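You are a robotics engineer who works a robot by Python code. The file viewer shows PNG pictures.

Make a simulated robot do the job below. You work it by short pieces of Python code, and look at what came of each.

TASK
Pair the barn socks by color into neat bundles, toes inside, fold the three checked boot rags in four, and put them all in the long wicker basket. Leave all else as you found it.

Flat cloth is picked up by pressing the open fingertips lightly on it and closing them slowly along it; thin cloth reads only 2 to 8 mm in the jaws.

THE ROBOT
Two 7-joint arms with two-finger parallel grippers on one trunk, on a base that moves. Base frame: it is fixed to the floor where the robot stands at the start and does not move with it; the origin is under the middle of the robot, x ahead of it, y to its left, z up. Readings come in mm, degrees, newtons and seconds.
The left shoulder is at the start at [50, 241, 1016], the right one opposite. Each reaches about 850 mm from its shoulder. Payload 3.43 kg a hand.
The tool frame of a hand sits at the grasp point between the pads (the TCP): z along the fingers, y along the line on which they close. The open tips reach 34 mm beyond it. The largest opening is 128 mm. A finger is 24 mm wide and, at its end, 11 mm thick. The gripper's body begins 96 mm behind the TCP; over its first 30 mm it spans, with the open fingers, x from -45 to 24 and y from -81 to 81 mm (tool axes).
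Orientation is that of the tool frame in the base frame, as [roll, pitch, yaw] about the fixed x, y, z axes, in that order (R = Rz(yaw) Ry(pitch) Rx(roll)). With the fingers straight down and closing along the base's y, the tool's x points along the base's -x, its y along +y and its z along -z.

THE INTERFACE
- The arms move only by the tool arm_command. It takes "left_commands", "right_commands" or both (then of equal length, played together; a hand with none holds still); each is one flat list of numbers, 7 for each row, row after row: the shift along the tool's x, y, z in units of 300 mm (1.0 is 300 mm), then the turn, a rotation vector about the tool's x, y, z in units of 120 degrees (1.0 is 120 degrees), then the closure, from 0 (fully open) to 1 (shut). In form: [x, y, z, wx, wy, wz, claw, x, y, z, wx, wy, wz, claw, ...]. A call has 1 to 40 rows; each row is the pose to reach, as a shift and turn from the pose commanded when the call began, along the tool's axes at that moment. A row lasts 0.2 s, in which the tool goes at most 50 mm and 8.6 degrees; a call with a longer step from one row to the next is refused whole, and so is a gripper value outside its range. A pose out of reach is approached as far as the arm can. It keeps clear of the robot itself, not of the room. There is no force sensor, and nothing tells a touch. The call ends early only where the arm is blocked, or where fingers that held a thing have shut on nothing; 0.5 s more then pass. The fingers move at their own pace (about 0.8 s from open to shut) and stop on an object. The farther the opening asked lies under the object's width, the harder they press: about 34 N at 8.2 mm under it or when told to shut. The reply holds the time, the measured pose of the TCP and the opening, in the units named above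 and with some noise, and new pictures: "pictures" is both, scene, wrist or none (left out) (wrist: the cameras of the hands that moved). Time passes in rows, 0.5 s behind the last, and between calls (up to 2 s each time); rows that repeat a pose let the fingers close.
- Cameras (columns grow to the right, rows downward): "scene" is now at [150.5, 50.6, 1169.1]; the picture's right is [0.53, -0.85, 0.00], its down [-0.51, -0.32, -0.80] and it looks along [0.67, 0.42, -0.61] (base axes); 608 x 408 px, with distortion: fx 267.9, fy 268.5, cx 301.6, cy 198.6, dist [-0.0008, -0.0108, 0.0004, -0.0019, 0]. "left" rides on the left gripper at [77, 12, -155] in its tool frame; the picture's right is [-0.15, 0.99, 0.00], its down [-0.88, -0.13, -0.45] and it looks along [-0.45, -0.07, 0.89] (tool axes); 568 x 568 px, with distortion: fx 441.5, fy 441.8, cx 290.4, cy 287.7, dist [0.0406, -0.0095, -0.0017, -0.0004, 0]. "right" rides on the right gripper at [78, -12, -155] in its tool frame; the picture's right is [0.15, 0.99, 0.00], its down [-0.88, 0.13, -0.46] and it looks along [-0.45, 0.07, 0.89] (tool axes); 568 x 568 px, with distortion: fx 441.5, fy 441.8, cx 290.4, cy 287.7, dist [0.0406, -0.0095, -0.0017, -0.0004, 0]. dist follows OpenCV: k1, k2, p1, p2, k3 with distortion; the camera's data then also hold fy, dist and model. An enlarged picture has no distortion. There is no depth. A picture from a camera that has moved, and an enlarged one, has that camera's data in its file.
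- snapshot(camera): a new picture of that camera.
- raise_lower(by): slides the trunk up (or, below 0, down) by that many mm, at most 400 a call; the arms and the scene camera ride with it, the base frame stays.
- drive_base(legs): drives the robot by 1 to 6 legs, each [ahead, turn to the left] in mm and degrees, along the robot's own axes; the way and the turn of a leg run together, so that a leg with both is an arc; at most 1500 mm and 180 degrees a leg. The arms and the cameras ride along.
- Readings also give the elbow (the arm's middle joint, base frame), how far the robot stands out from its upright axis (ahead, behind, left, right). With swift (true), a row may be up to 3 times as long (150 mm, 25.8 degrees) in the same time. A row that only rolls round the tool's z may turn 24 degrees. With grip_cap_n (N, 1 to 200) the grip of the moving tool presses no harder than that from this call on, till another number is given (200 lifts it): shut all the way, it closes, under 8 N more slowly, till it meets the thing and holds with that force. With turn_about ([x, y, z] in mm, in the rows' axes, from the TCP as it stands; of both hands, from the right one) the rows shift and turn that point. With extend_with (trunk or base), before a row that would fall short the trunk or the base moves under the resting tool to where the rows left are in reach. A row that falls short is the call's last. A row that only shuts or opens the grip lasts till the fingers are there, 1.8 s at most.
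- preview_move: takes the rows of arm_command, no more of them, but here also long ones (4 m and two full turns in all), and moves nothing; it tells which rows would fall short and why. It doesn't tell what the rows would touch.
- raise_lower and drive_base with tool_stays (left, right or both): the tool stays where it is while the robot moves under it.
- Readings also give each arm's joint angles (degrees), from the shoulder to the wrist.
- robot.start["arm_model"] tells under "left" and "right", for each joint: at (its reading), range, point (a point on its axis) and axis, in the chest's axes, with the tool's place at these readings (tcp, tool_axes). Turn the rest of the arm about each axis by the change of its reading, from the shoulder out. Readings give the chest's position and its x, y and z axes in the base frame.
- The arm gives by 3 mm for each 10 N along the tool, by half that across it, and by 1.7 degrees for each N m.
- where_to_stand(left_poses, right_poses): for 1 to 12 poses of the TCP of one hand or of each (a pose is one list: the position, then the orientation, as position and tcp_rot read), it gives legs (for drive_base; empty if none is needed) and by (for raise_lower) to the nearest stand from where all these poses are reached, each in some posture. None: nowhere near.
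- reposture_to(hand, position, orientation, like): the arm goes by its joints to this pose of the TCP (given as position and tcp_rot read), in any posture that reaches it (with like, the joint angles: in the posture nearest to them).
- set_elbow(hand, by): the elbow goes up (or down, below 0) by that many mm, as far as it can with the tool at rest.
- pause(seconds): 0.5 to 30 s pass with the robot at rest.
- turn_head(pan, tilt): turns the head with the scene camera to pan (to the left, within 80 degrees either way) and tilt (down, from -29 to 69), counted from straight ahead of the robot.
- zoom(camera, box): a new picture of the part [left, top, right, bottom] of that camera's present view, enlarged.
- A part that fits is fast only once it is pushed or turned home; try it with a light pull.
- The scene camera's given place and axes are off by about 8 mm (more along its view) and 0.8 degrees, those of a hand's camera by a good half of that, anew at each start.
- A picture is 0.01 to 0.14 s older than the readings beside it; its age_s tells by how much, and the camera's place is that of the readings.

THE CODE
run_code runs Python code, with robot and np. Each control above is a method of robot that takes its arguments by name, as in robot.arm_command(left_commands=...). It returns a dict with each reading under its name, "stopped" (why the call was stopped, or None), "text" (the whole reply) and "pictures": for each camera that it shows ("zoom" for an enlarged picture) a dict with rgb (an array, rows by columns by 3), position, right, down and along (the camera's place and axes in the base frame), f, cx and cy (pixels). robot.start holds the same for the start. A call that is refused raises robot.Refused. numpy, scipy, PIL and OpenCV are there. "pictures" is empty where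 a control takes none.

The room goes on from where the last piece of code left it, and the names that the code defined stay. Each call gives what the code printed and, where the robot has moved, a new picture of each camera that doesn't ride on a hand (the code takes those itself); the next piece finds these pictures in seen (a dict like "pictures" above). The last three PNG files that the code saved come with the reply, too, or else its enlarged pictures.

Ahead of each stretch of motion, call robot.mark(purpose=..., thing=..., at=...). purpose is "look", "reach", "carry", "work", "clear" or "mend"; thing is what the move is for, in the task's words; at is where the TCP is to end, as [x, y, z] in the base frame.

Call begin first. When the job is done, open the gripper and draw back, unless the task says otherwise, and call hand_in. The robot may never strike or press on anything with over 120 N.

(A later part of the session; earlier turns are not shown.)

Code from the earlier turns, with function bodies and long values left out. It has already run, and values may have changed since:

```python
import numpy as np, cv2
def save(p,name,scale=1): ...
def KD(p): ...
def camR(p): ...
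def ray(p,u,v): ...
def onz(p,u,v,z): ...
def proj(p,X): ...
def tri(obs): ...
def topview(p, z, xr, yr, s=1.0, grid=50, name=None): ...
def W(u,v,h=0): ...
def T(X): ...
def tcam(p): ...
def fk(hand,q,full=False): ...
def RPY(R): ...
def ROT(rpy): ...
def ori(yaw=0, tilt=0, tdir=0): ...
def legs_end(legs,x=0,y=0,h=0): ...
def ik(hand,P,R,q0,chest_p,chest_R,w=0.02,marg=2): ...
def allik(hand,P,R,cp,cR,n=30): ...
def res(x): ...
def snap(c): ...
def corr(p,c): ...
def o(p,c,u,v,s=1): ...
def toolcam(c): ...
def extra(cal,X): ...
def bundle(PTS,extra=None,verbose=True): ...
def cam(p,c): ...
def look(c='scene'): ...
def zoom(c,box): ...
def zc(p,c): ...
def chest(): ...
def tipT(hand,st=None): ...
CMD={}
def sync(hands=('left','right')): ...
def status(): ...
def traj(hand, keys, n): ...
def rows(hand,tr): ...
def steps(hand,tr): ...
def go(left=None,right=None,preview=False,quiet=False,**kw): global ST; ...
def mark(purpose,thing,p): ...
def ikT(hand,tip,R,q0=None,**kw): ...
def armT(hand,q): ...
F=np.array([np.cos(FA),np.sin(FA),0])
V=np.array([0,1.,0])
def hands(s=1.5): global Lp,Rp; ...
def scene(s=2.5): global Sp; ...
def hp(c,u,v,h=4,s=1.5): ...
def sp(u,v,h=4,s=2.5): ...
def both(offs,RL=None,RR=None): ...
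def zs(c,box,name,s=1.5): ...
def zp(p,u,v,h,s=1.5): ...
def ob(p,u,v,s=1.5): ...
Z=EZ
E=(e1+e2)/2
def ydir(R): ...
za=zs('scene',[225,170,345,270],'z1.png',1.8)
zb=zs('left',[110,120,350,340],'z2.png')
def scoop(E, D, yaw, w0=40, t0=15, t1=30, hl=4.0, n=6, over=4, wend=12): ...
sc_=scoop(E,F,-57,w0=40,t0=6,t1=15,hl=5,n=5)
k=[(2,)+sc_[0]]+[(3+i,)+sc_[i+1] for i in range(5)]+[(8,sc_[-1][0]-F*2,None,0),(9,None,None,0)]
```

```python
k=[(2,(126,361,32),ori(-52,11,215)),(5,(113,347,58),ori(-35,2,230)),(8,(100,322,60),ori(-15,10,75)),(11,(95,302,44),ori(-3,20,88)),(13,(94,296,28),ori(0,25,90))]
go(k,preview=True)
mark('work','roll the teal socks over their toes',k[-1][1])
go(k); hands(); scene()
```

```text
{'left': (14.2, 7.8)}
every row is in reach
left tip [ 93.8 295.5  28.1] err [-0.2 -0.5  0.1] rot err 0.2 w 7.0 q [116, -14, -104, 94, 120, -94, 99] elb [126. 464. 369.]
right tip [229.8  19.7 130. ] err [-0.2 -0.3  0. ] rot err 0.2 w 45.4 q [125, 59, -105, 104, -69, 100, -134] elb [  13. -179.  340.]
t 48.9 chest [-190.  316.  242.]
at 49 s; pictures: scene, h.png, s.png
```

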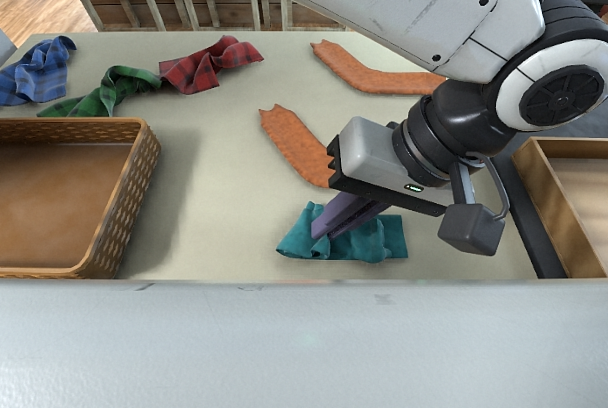

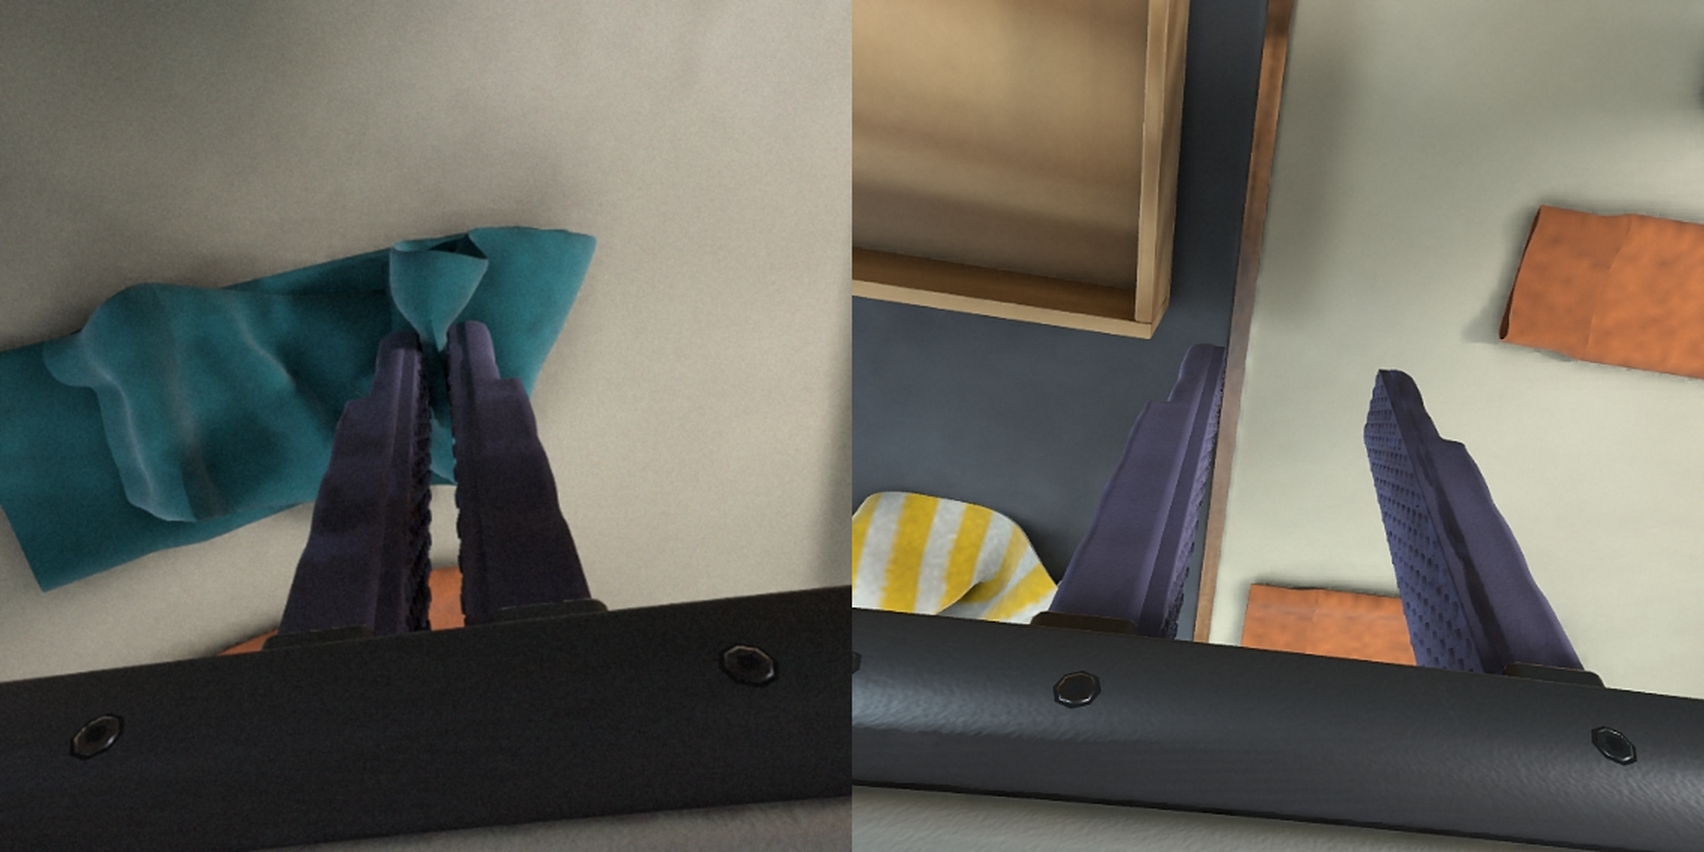

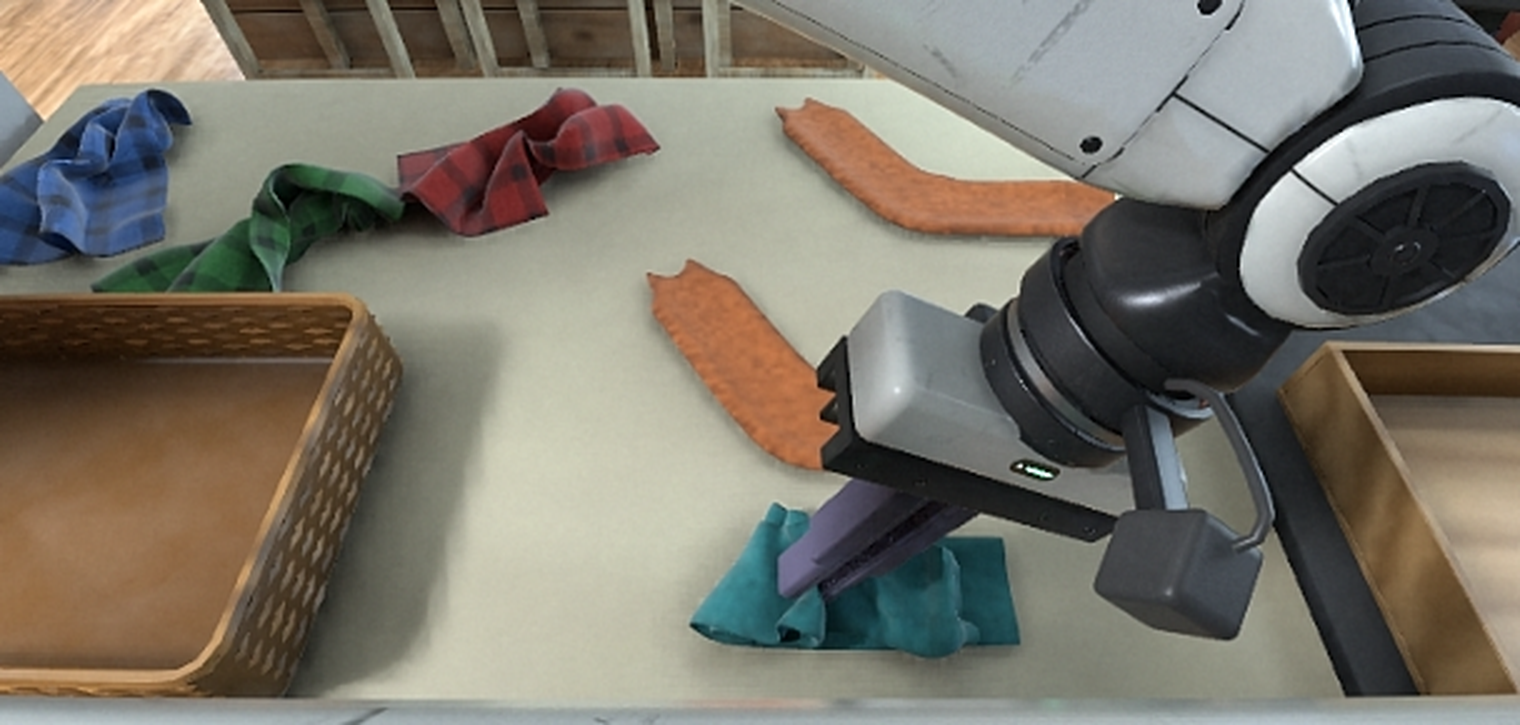

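```python
pc=CMD['left'][0].copy()
kl=[(2,pc-V*2-Z*2,None,24),(4,pc-V*28+Z*4,ori(0,22,90),30),(6,pc-V*28+Z*45,ori(-5,8,90),50),(14,(135,480,115),ori(-70,8,-90),100)]
cuffE=np.array([96,176,0.])
kr=[(7,None,None,44),(15,cuffE+V*10+Z*42,ori(0,4,90),30)]
go(kl,kr,preview=True)
mark('reach','cuffs of the teal socks',kr[-1][1])
go(kl,kr); hands(); scene()
```

```text
{'left': (37.5, 8.3), 'right': (38.1, 0.5)}
every row is in reach
left tip [135.3 480.2 114.7] err [ 0.3  0.2 -0.3] rot err 0.2 w 100.0 q [103, 53, -75, 126, 114, -97, 8] elb [ 53. 794. 295.]
right tip [ 95.8 185.6  42. ] err [-0.2 -0.4 -0. ] rot err 0.3 w 31.5 q [119, 45, -103, 137, -70, 77, -91] elb [  67. -129.  353.]
t 52.4 chest [-190.  316.  243.]
at 52 s; pictures: scene, h.png, s.png
```

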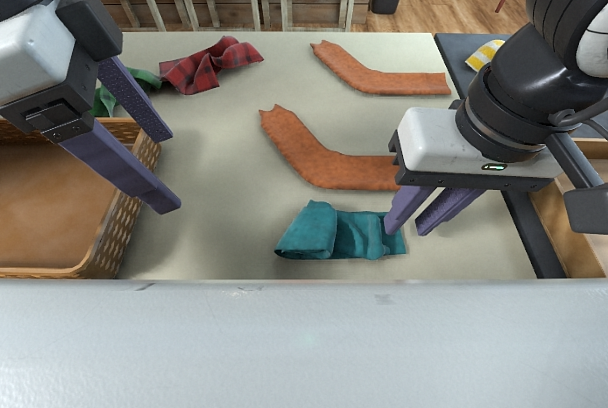

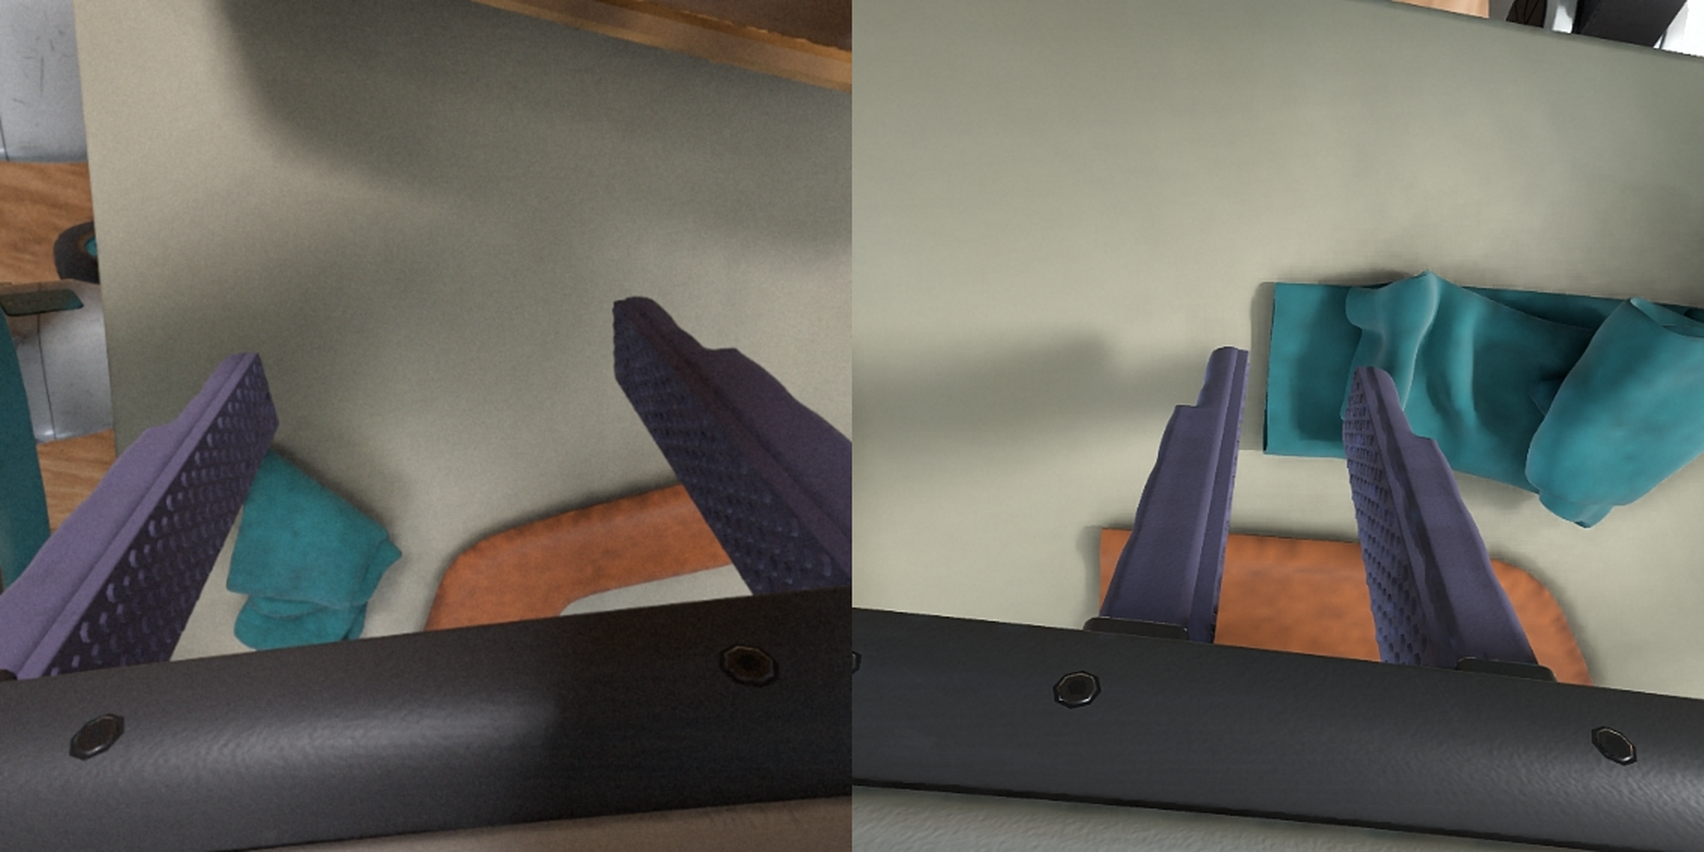

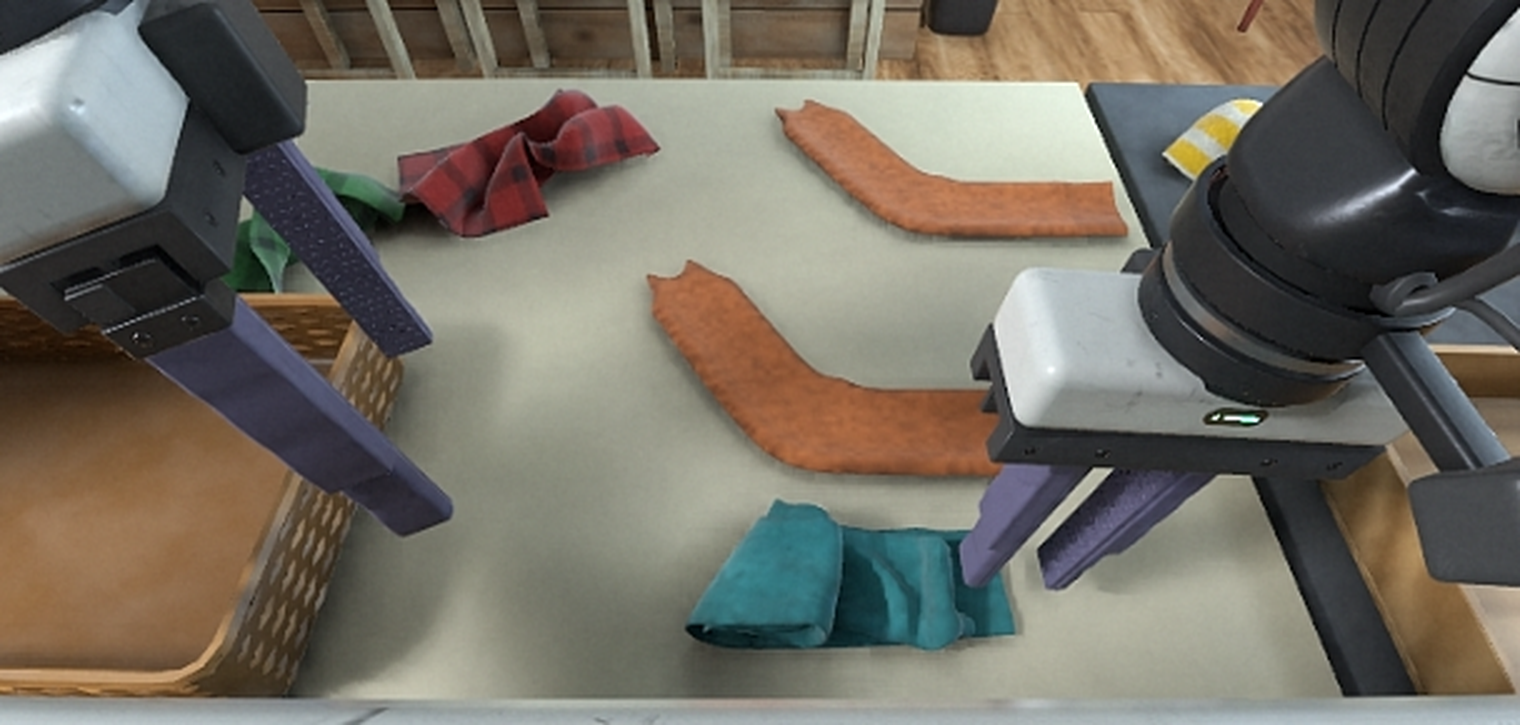

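```python
a=hp('right',1275,282,10); b=hp('right',1266,455,13); print(a,b,hp('right',1352,370,14),sp(838,580,20),sp(688,627,18),sp(775,502,20),sp(745,560,20))
E=(a+b)/2; E[2]=0
sc_=scoop(E,-V,0,w0=30,t0=3,t1=9,hl=5,n=3,over=3)
mark('reach','cuffs of the teal socks',sc_[-1][0])
k=[(2,sc_[0][0]+Z*10,sc_[0][1],30),(4,)+sc_[0],(5,)+sc_[0]]+[(6+i,)+sc_[i+1] for i in range(3)]+[(10,sc_[-1][0]+V*4,None,0),(11,None,None,0)]
go(None,k); hands(); scene()
```

```text
[ 70.7 176.9  10. ] [134.6 182.   13. ] [ 97.  207.4  14. ] [ 98.3 274.6  20. ] [ 71.2 357.1  18. ] [148.4 309.4  20. ] [110.3 326.8  20. ]
left tip [135.1 480.  114.8] err [ 0.1 -0.  -0.2] rot err 0.2 w 100.0 q [103, 53, -75, 126, 114, -98, 8] elb [ 53. 794. 295.]
right tip [102.8 204.3   9. ] err [ 0.1 -0.2  1.8] rot err 0.2 w 2.0 q [114, 46, -107, 138, -78, 70, -91] elb [  75. -131.  331.]
t 54.7 chest [-190.  316.  242.]
at 55 s; pictures: scene, h.png, s.png
```

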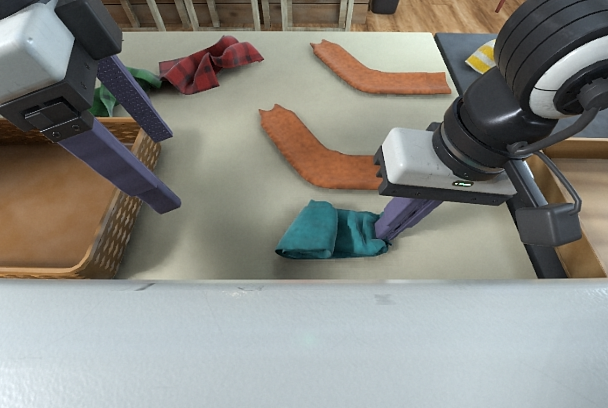

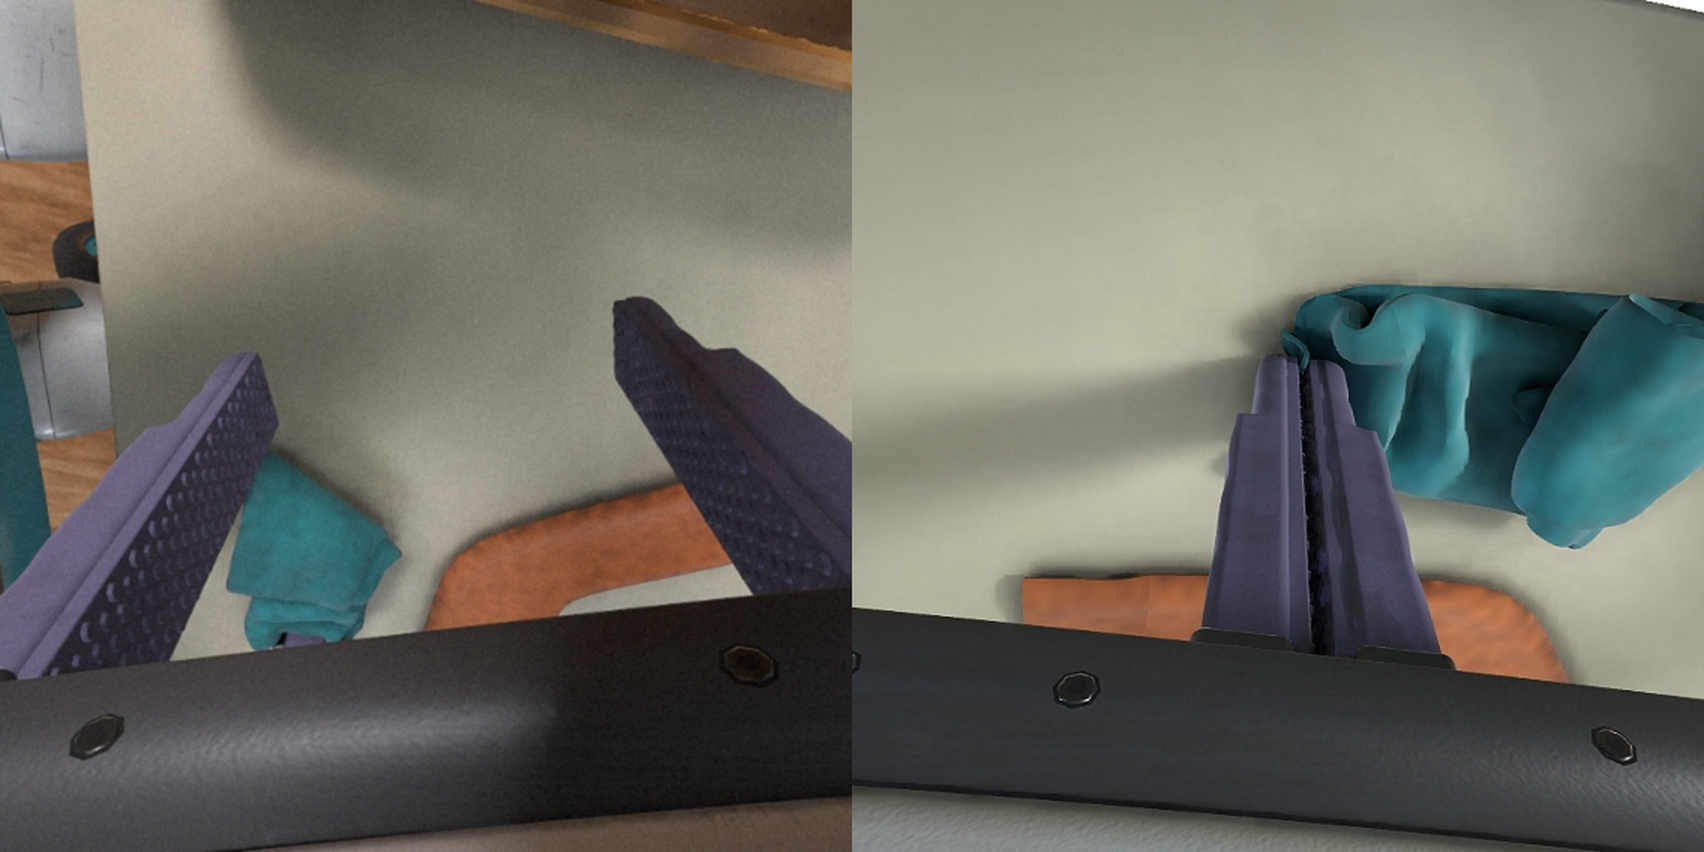

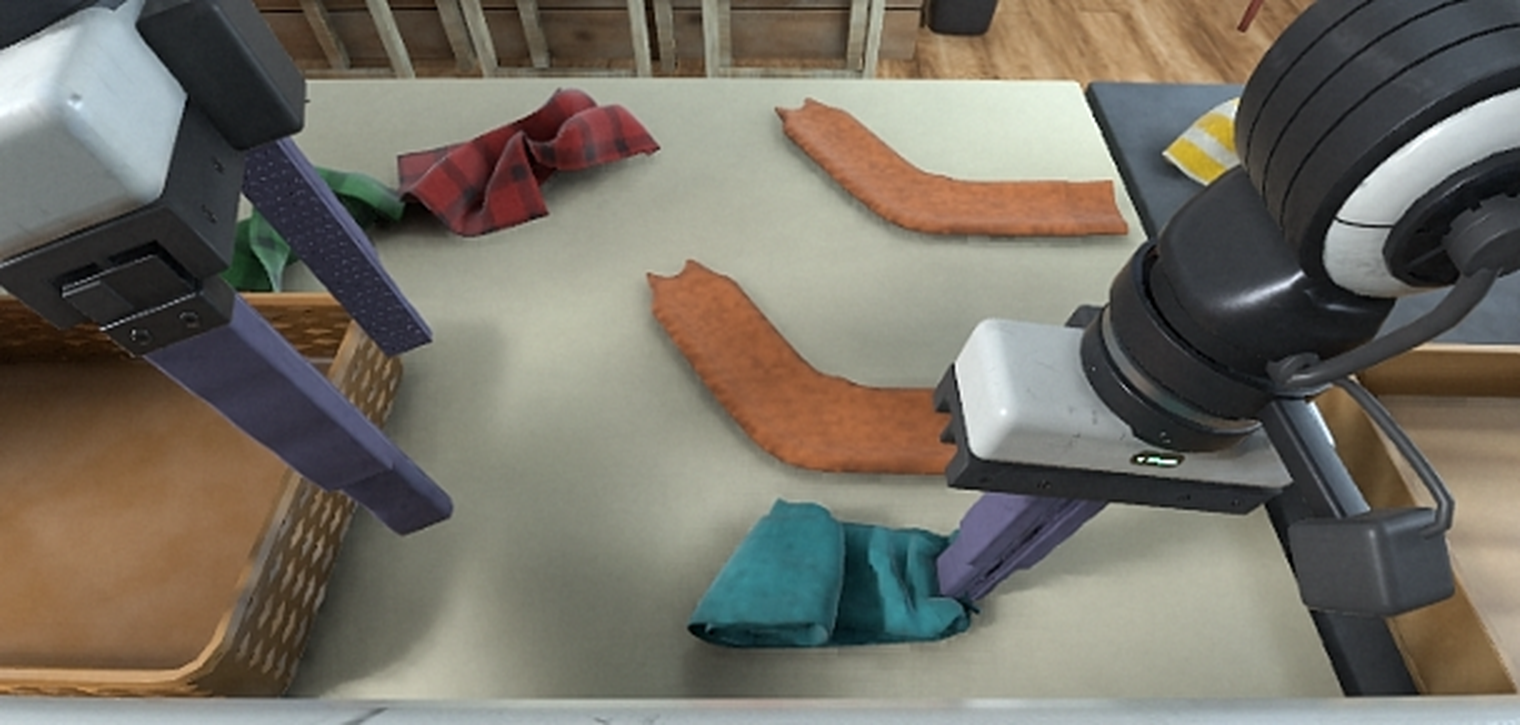

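```python
za=zs('right',[250,170,410,330],'z1.png'); zb=zs('scene',[320,190,420,270],'z2.png'); zc_=zs('left',[150,360,260,450],'z3.png',1.2)
```

```text
at 55 s; pictures: z1.png, z2.png, z3.png
```

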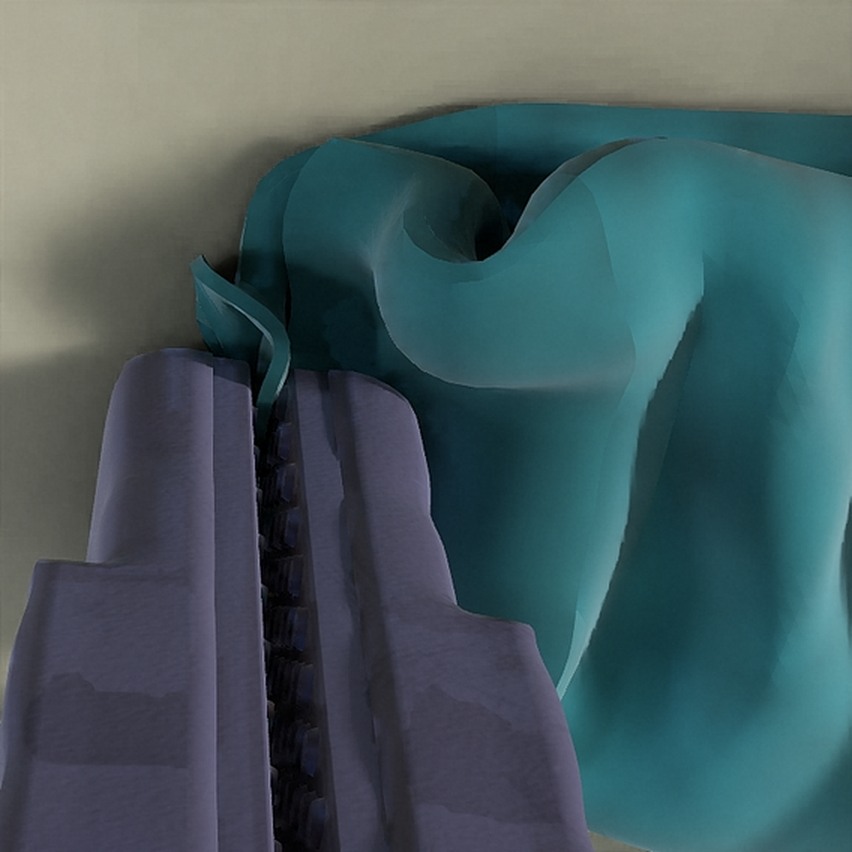

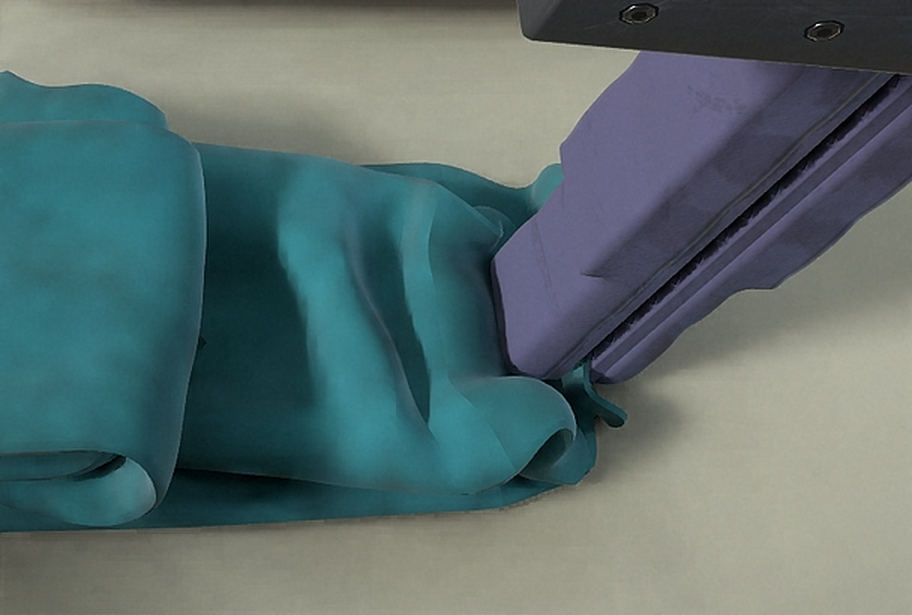

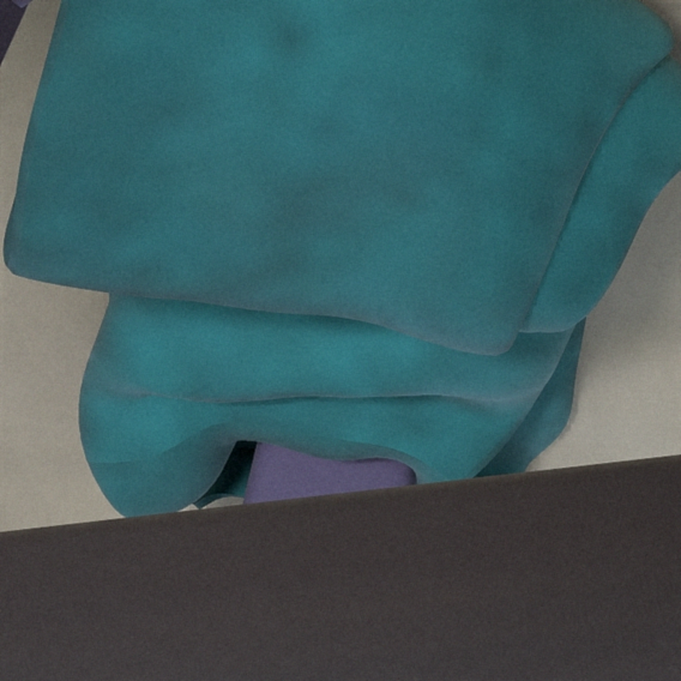

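```python
k=[(2,(102.5,209,34),ori(0,8,90)),(4,(102.5,230,60),ori(0,5,90)),(7,(103,270,72),ori(0,0,90)),(10,(104,300,54),ori(0,-7,90)),(12,(105,313,34),ori(0,-10,90))]
go(None,k,preview=True)
mark('work','wrap the cuffs round the teal socks',k[-1][1])
go(None,k); hands(); scene()
```

```text
{'right': (17.5, 2.3)}
every row is in reach
left tip [135.3 480.  114.8] err [ 0.3  0.  -0.2] rot err 0.2 w 100.0 q [103, 53, -75, 126, 114, -98, 8] elb [ 53. 794. 295.]
right tip [104.8 312.9  33.7] err [-0.2 -0.1 -0.3] rot err 0.2 w 1.8 q [119, 4, -103, 111, -64, 81, -80] elb [135.  75. 391.]
t 57.5 chest [-190.  316.  243.]
at 58 s; pictures: scene, h.png, s.png
```

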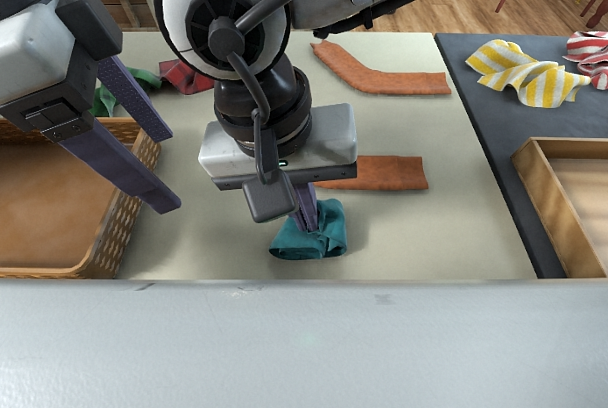

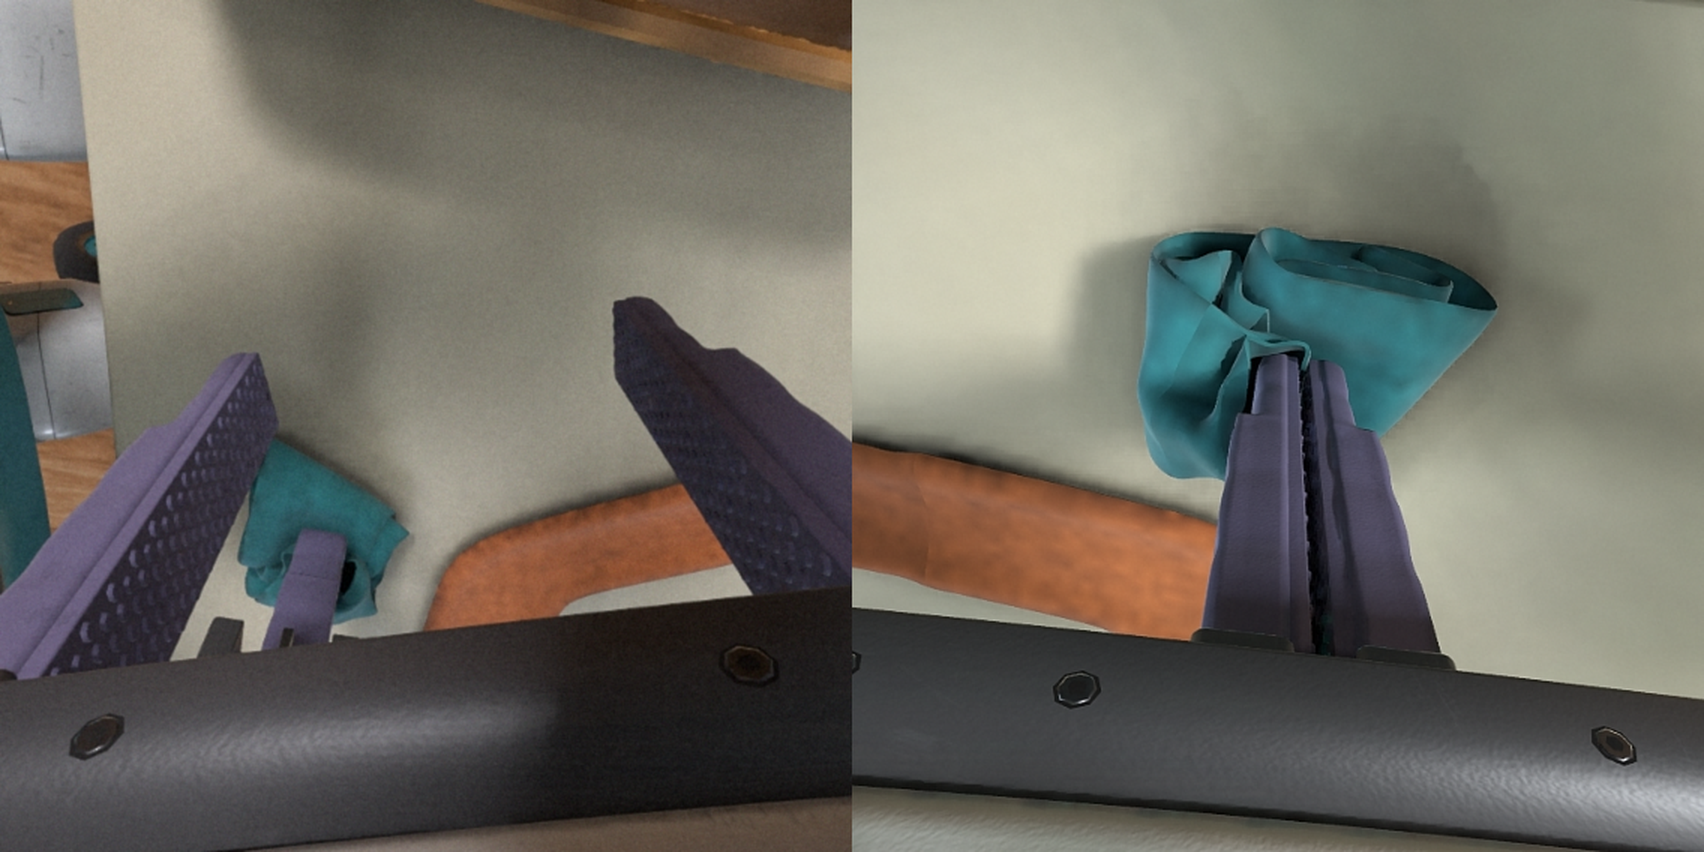

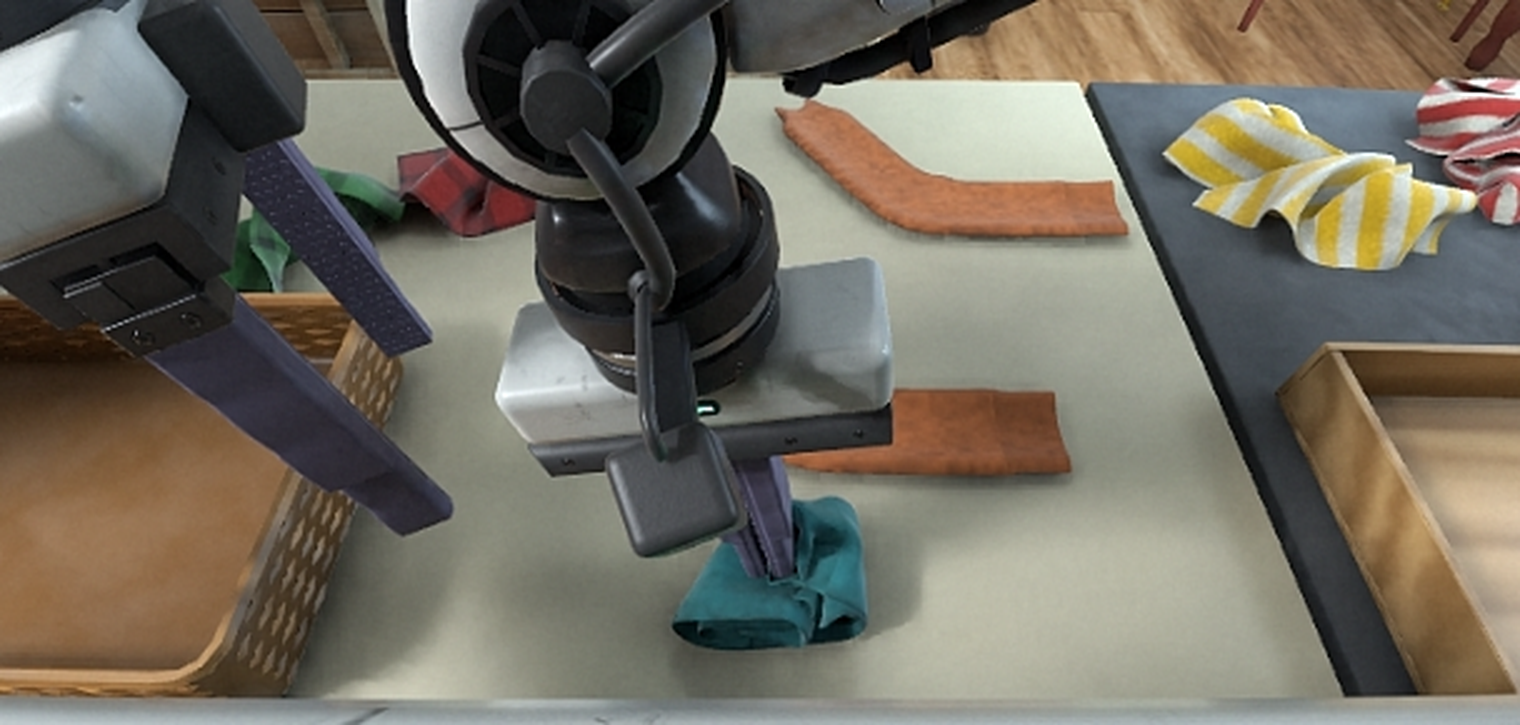

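```python
mark('clear','teal sock bundle',(170,200,110))
k=[(2,(105,318,24),None,0),(4,(105,326,24),None,20),(7,(106,356,26),None,24),(9,(108,358,62),ori(0,-6,90),30),(16,(170,200,110),ori(0,0),40)]
go(None,k); hands(); scene(); za=zs('scene',[250,180,370,275],'z1.png',1.6)
```

```text
left tip [135.3 480.1 114.7] err [ 0.3  0.1 -0.3] rot err 0.2 w 100.0 q [103, 53, -75, 126, 114, -98, 8] elb [ 53. 794. 295.]
right tip [170.  199.5 110.6] err [ 0.  -0.5  0.6] rot err 0.1 w 38.7 q [122, 36, -100, 115, -62, 88, -103] elb [ 86. -90. 380.]
t 61.2 chest [-190.  317.  242.]
at 61 s; pictures: scene, h.png, s.png, z1.png
```

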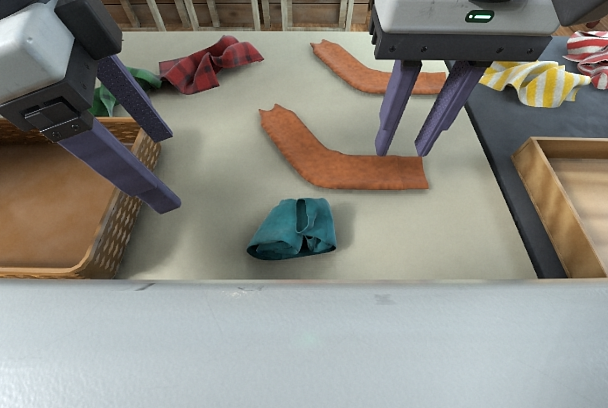

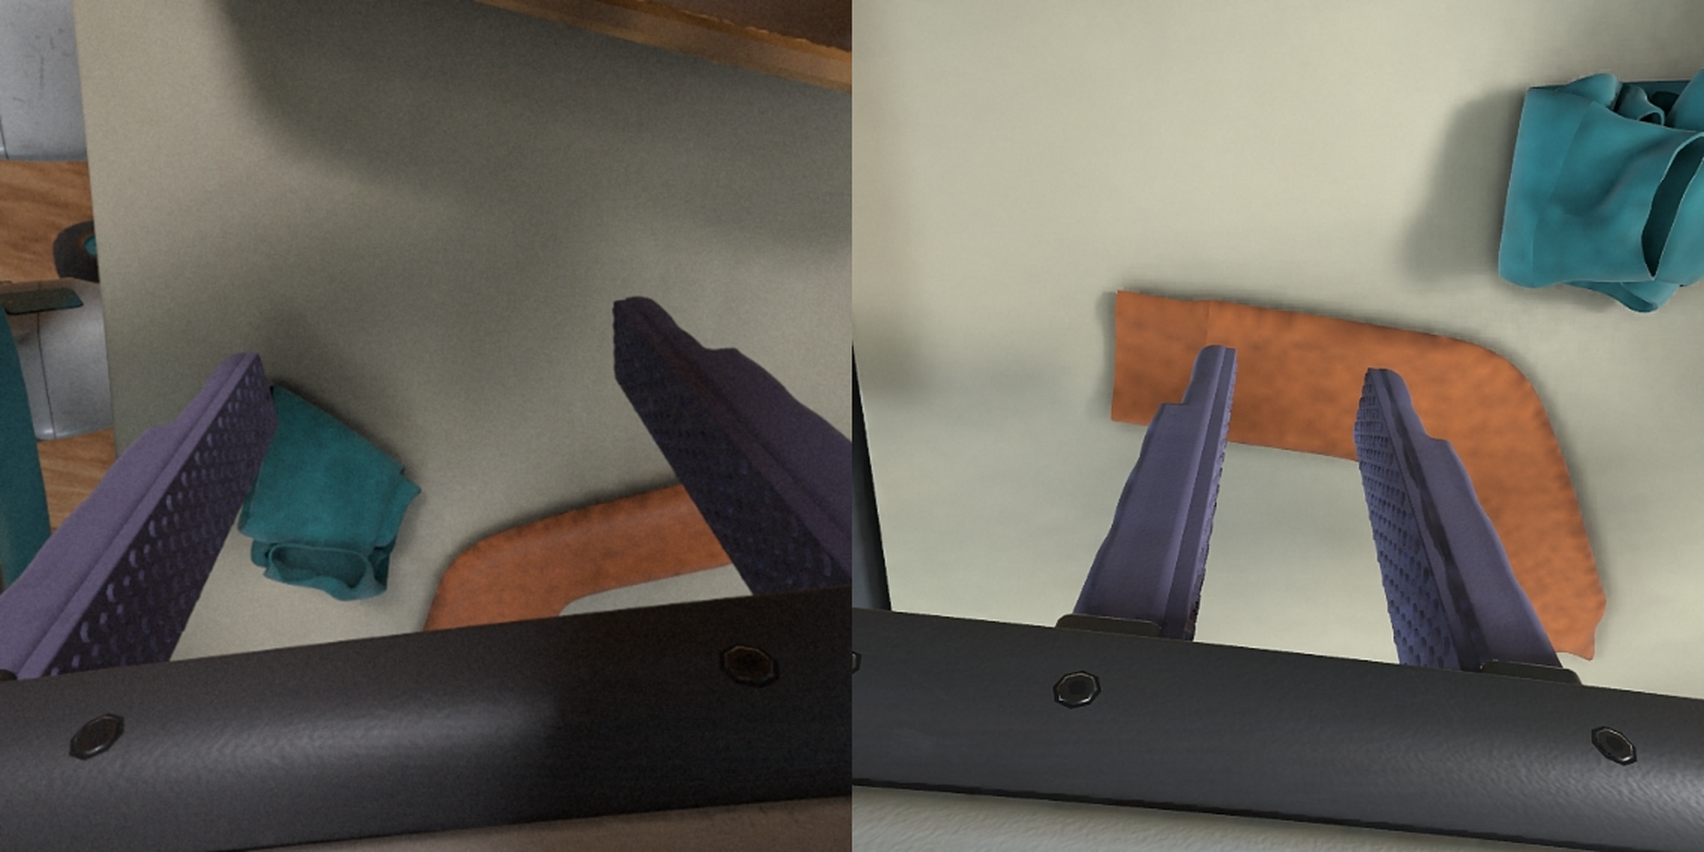

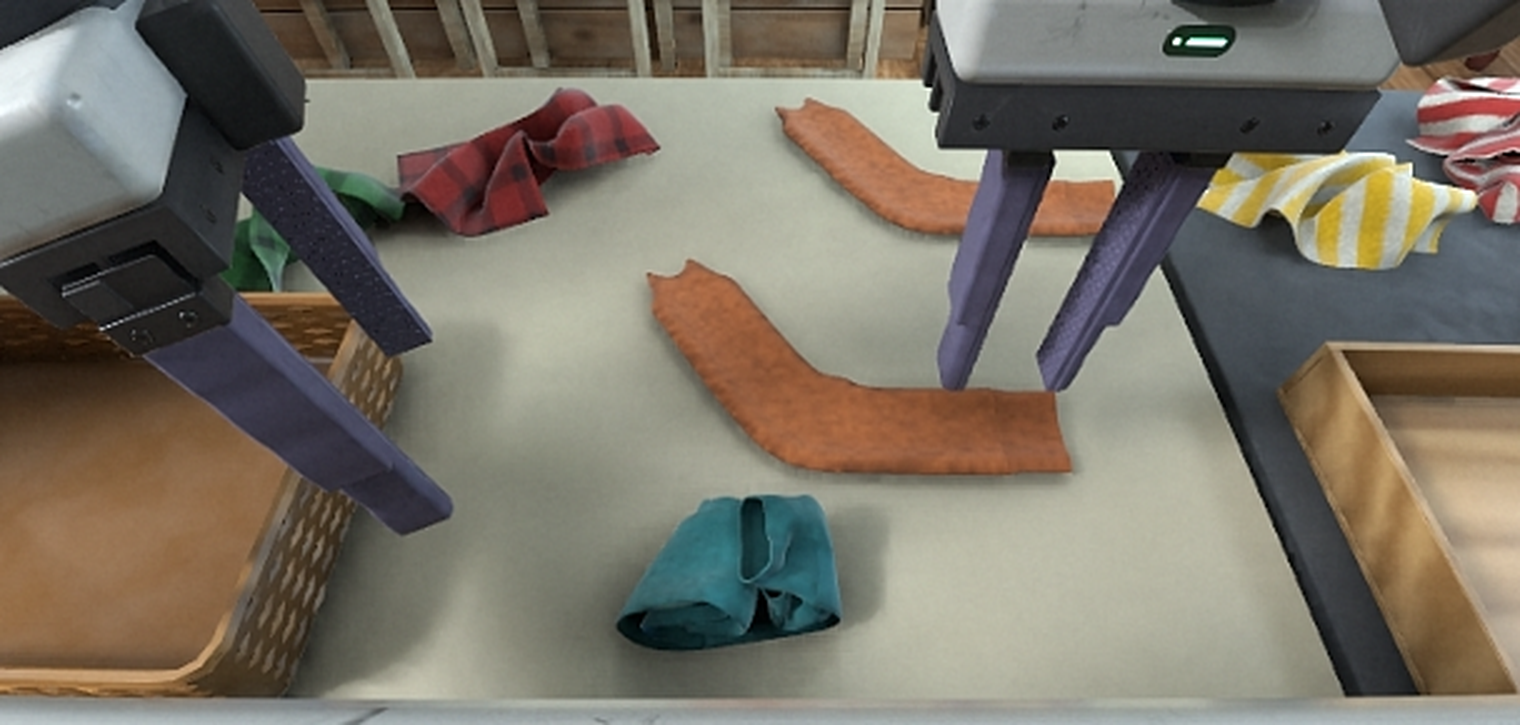

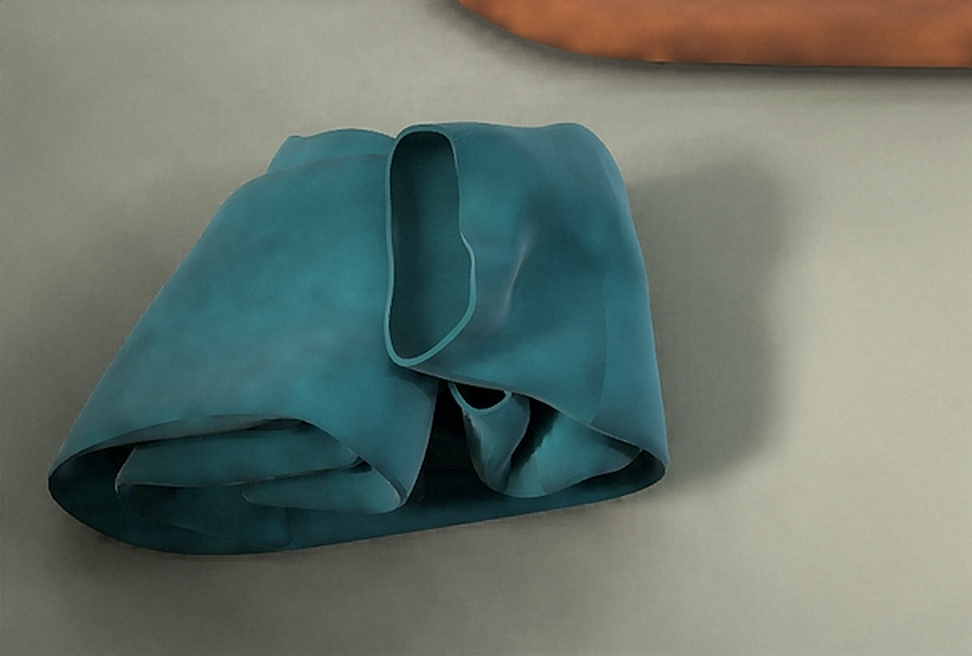

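```python
zb=zs('left',[150,330,290,420],'z2.png',1.2); zc_=zs('right',[410,30,568,220],'z3.png',1.2)
print(tri([ob(za,400,364,1.6),ob(Lp,268,568)]),tri([ob(za,418,128,1.6),ob(Lp,374,578),ob(Rp,1652-852,278)]))
print(tri([ob(za,49,482,1.6),ob(Lp,275,385)]),tri([ob(za,290,136,1.6),ob(Lp,420,490)]))
topview(za,22,(40,180),(260,410),5,name='t.png',grid=20)
```

```text
(array([ 81.4, 324.9,  59.6]), [2.6, 2.6]) (array([131.9, 323.4,  55.1]), [1.4, 2.9, 1.7])
(array([ 72.4, 396.6,  13.6]), [0.6, 0.6]) (array([150.7, 351.6,  17.3]), [0.1, 0.1])
at 61 s; pictures: z2.png, z3.png, t.png
```

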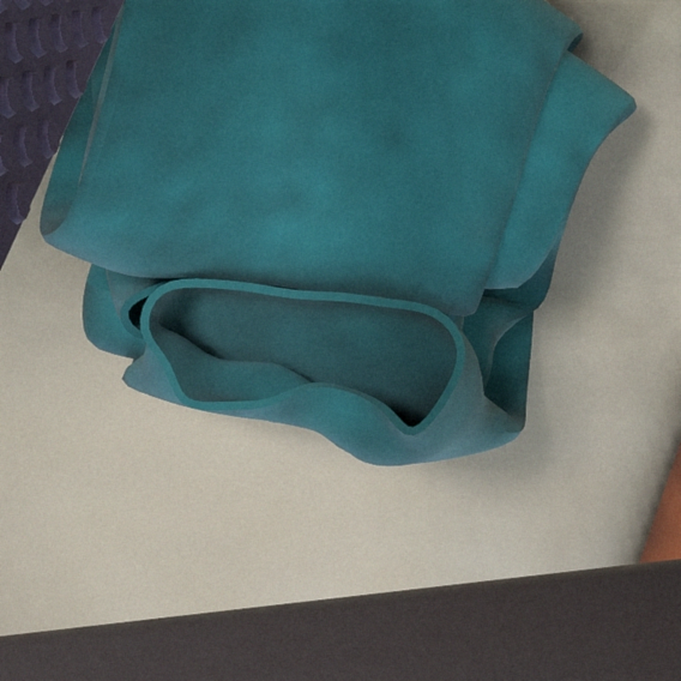

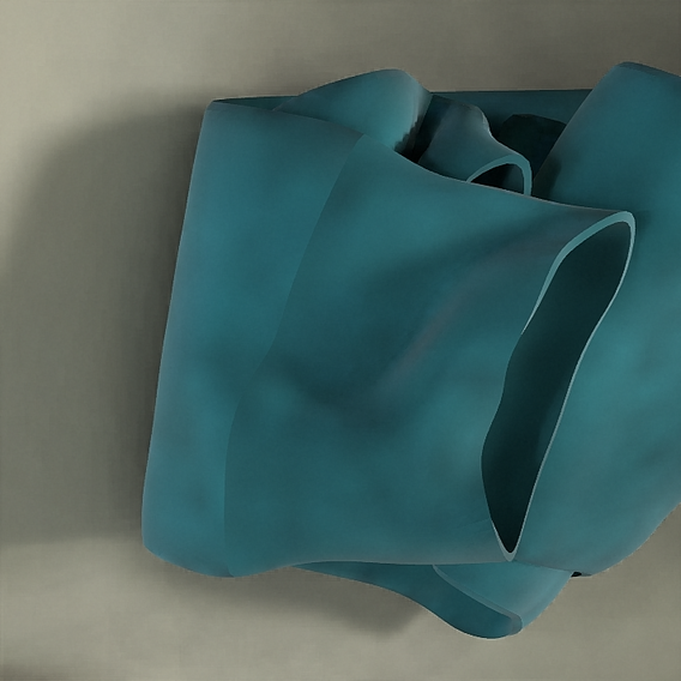

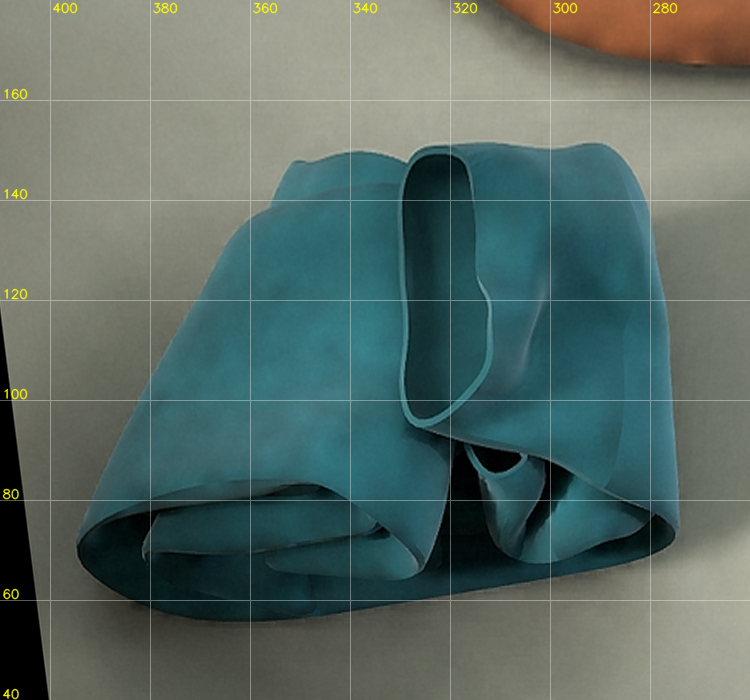

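```python
k=[(5,(115,330,92),ori(0,0),0),(7,(108,350,62),ori(0,2,90),0),(9,(107,347,40),ori(0,4,90),0),(12,(107,318,34),ori(0,14,90),0),(15,(107,304,12),ori(0,26,90),0)]
go(None,k,preview=True)
mark('mend','cuffs of the teal socks',k[-1][1])
go(None,k); hands(); scene(); za=zs('scene',[240,180,390,285],'z1.png',1.6)
```

```text
{'right': (35.5, 4.0)}
every row is in reach
left tip [134.8 480.5 114.9] err [-0.2  0.5 -0.1] rot err 0.3 w 100.0 q [103, 53, -75, 126, 114, -98, 8] elb [ 53. 794. 294.]
right tip [107.4 307.1  19.8] err [0.4 3.1 7.8] rot err 1.0 w 0.0 q [109, 41, -105, 136, -83, 51, -87] elb [  99. -111.  319.]
t 64.6 chest [-190.  317.  242.]
at 65 s; pictures: scene, h.png, s.png, z1.png
```

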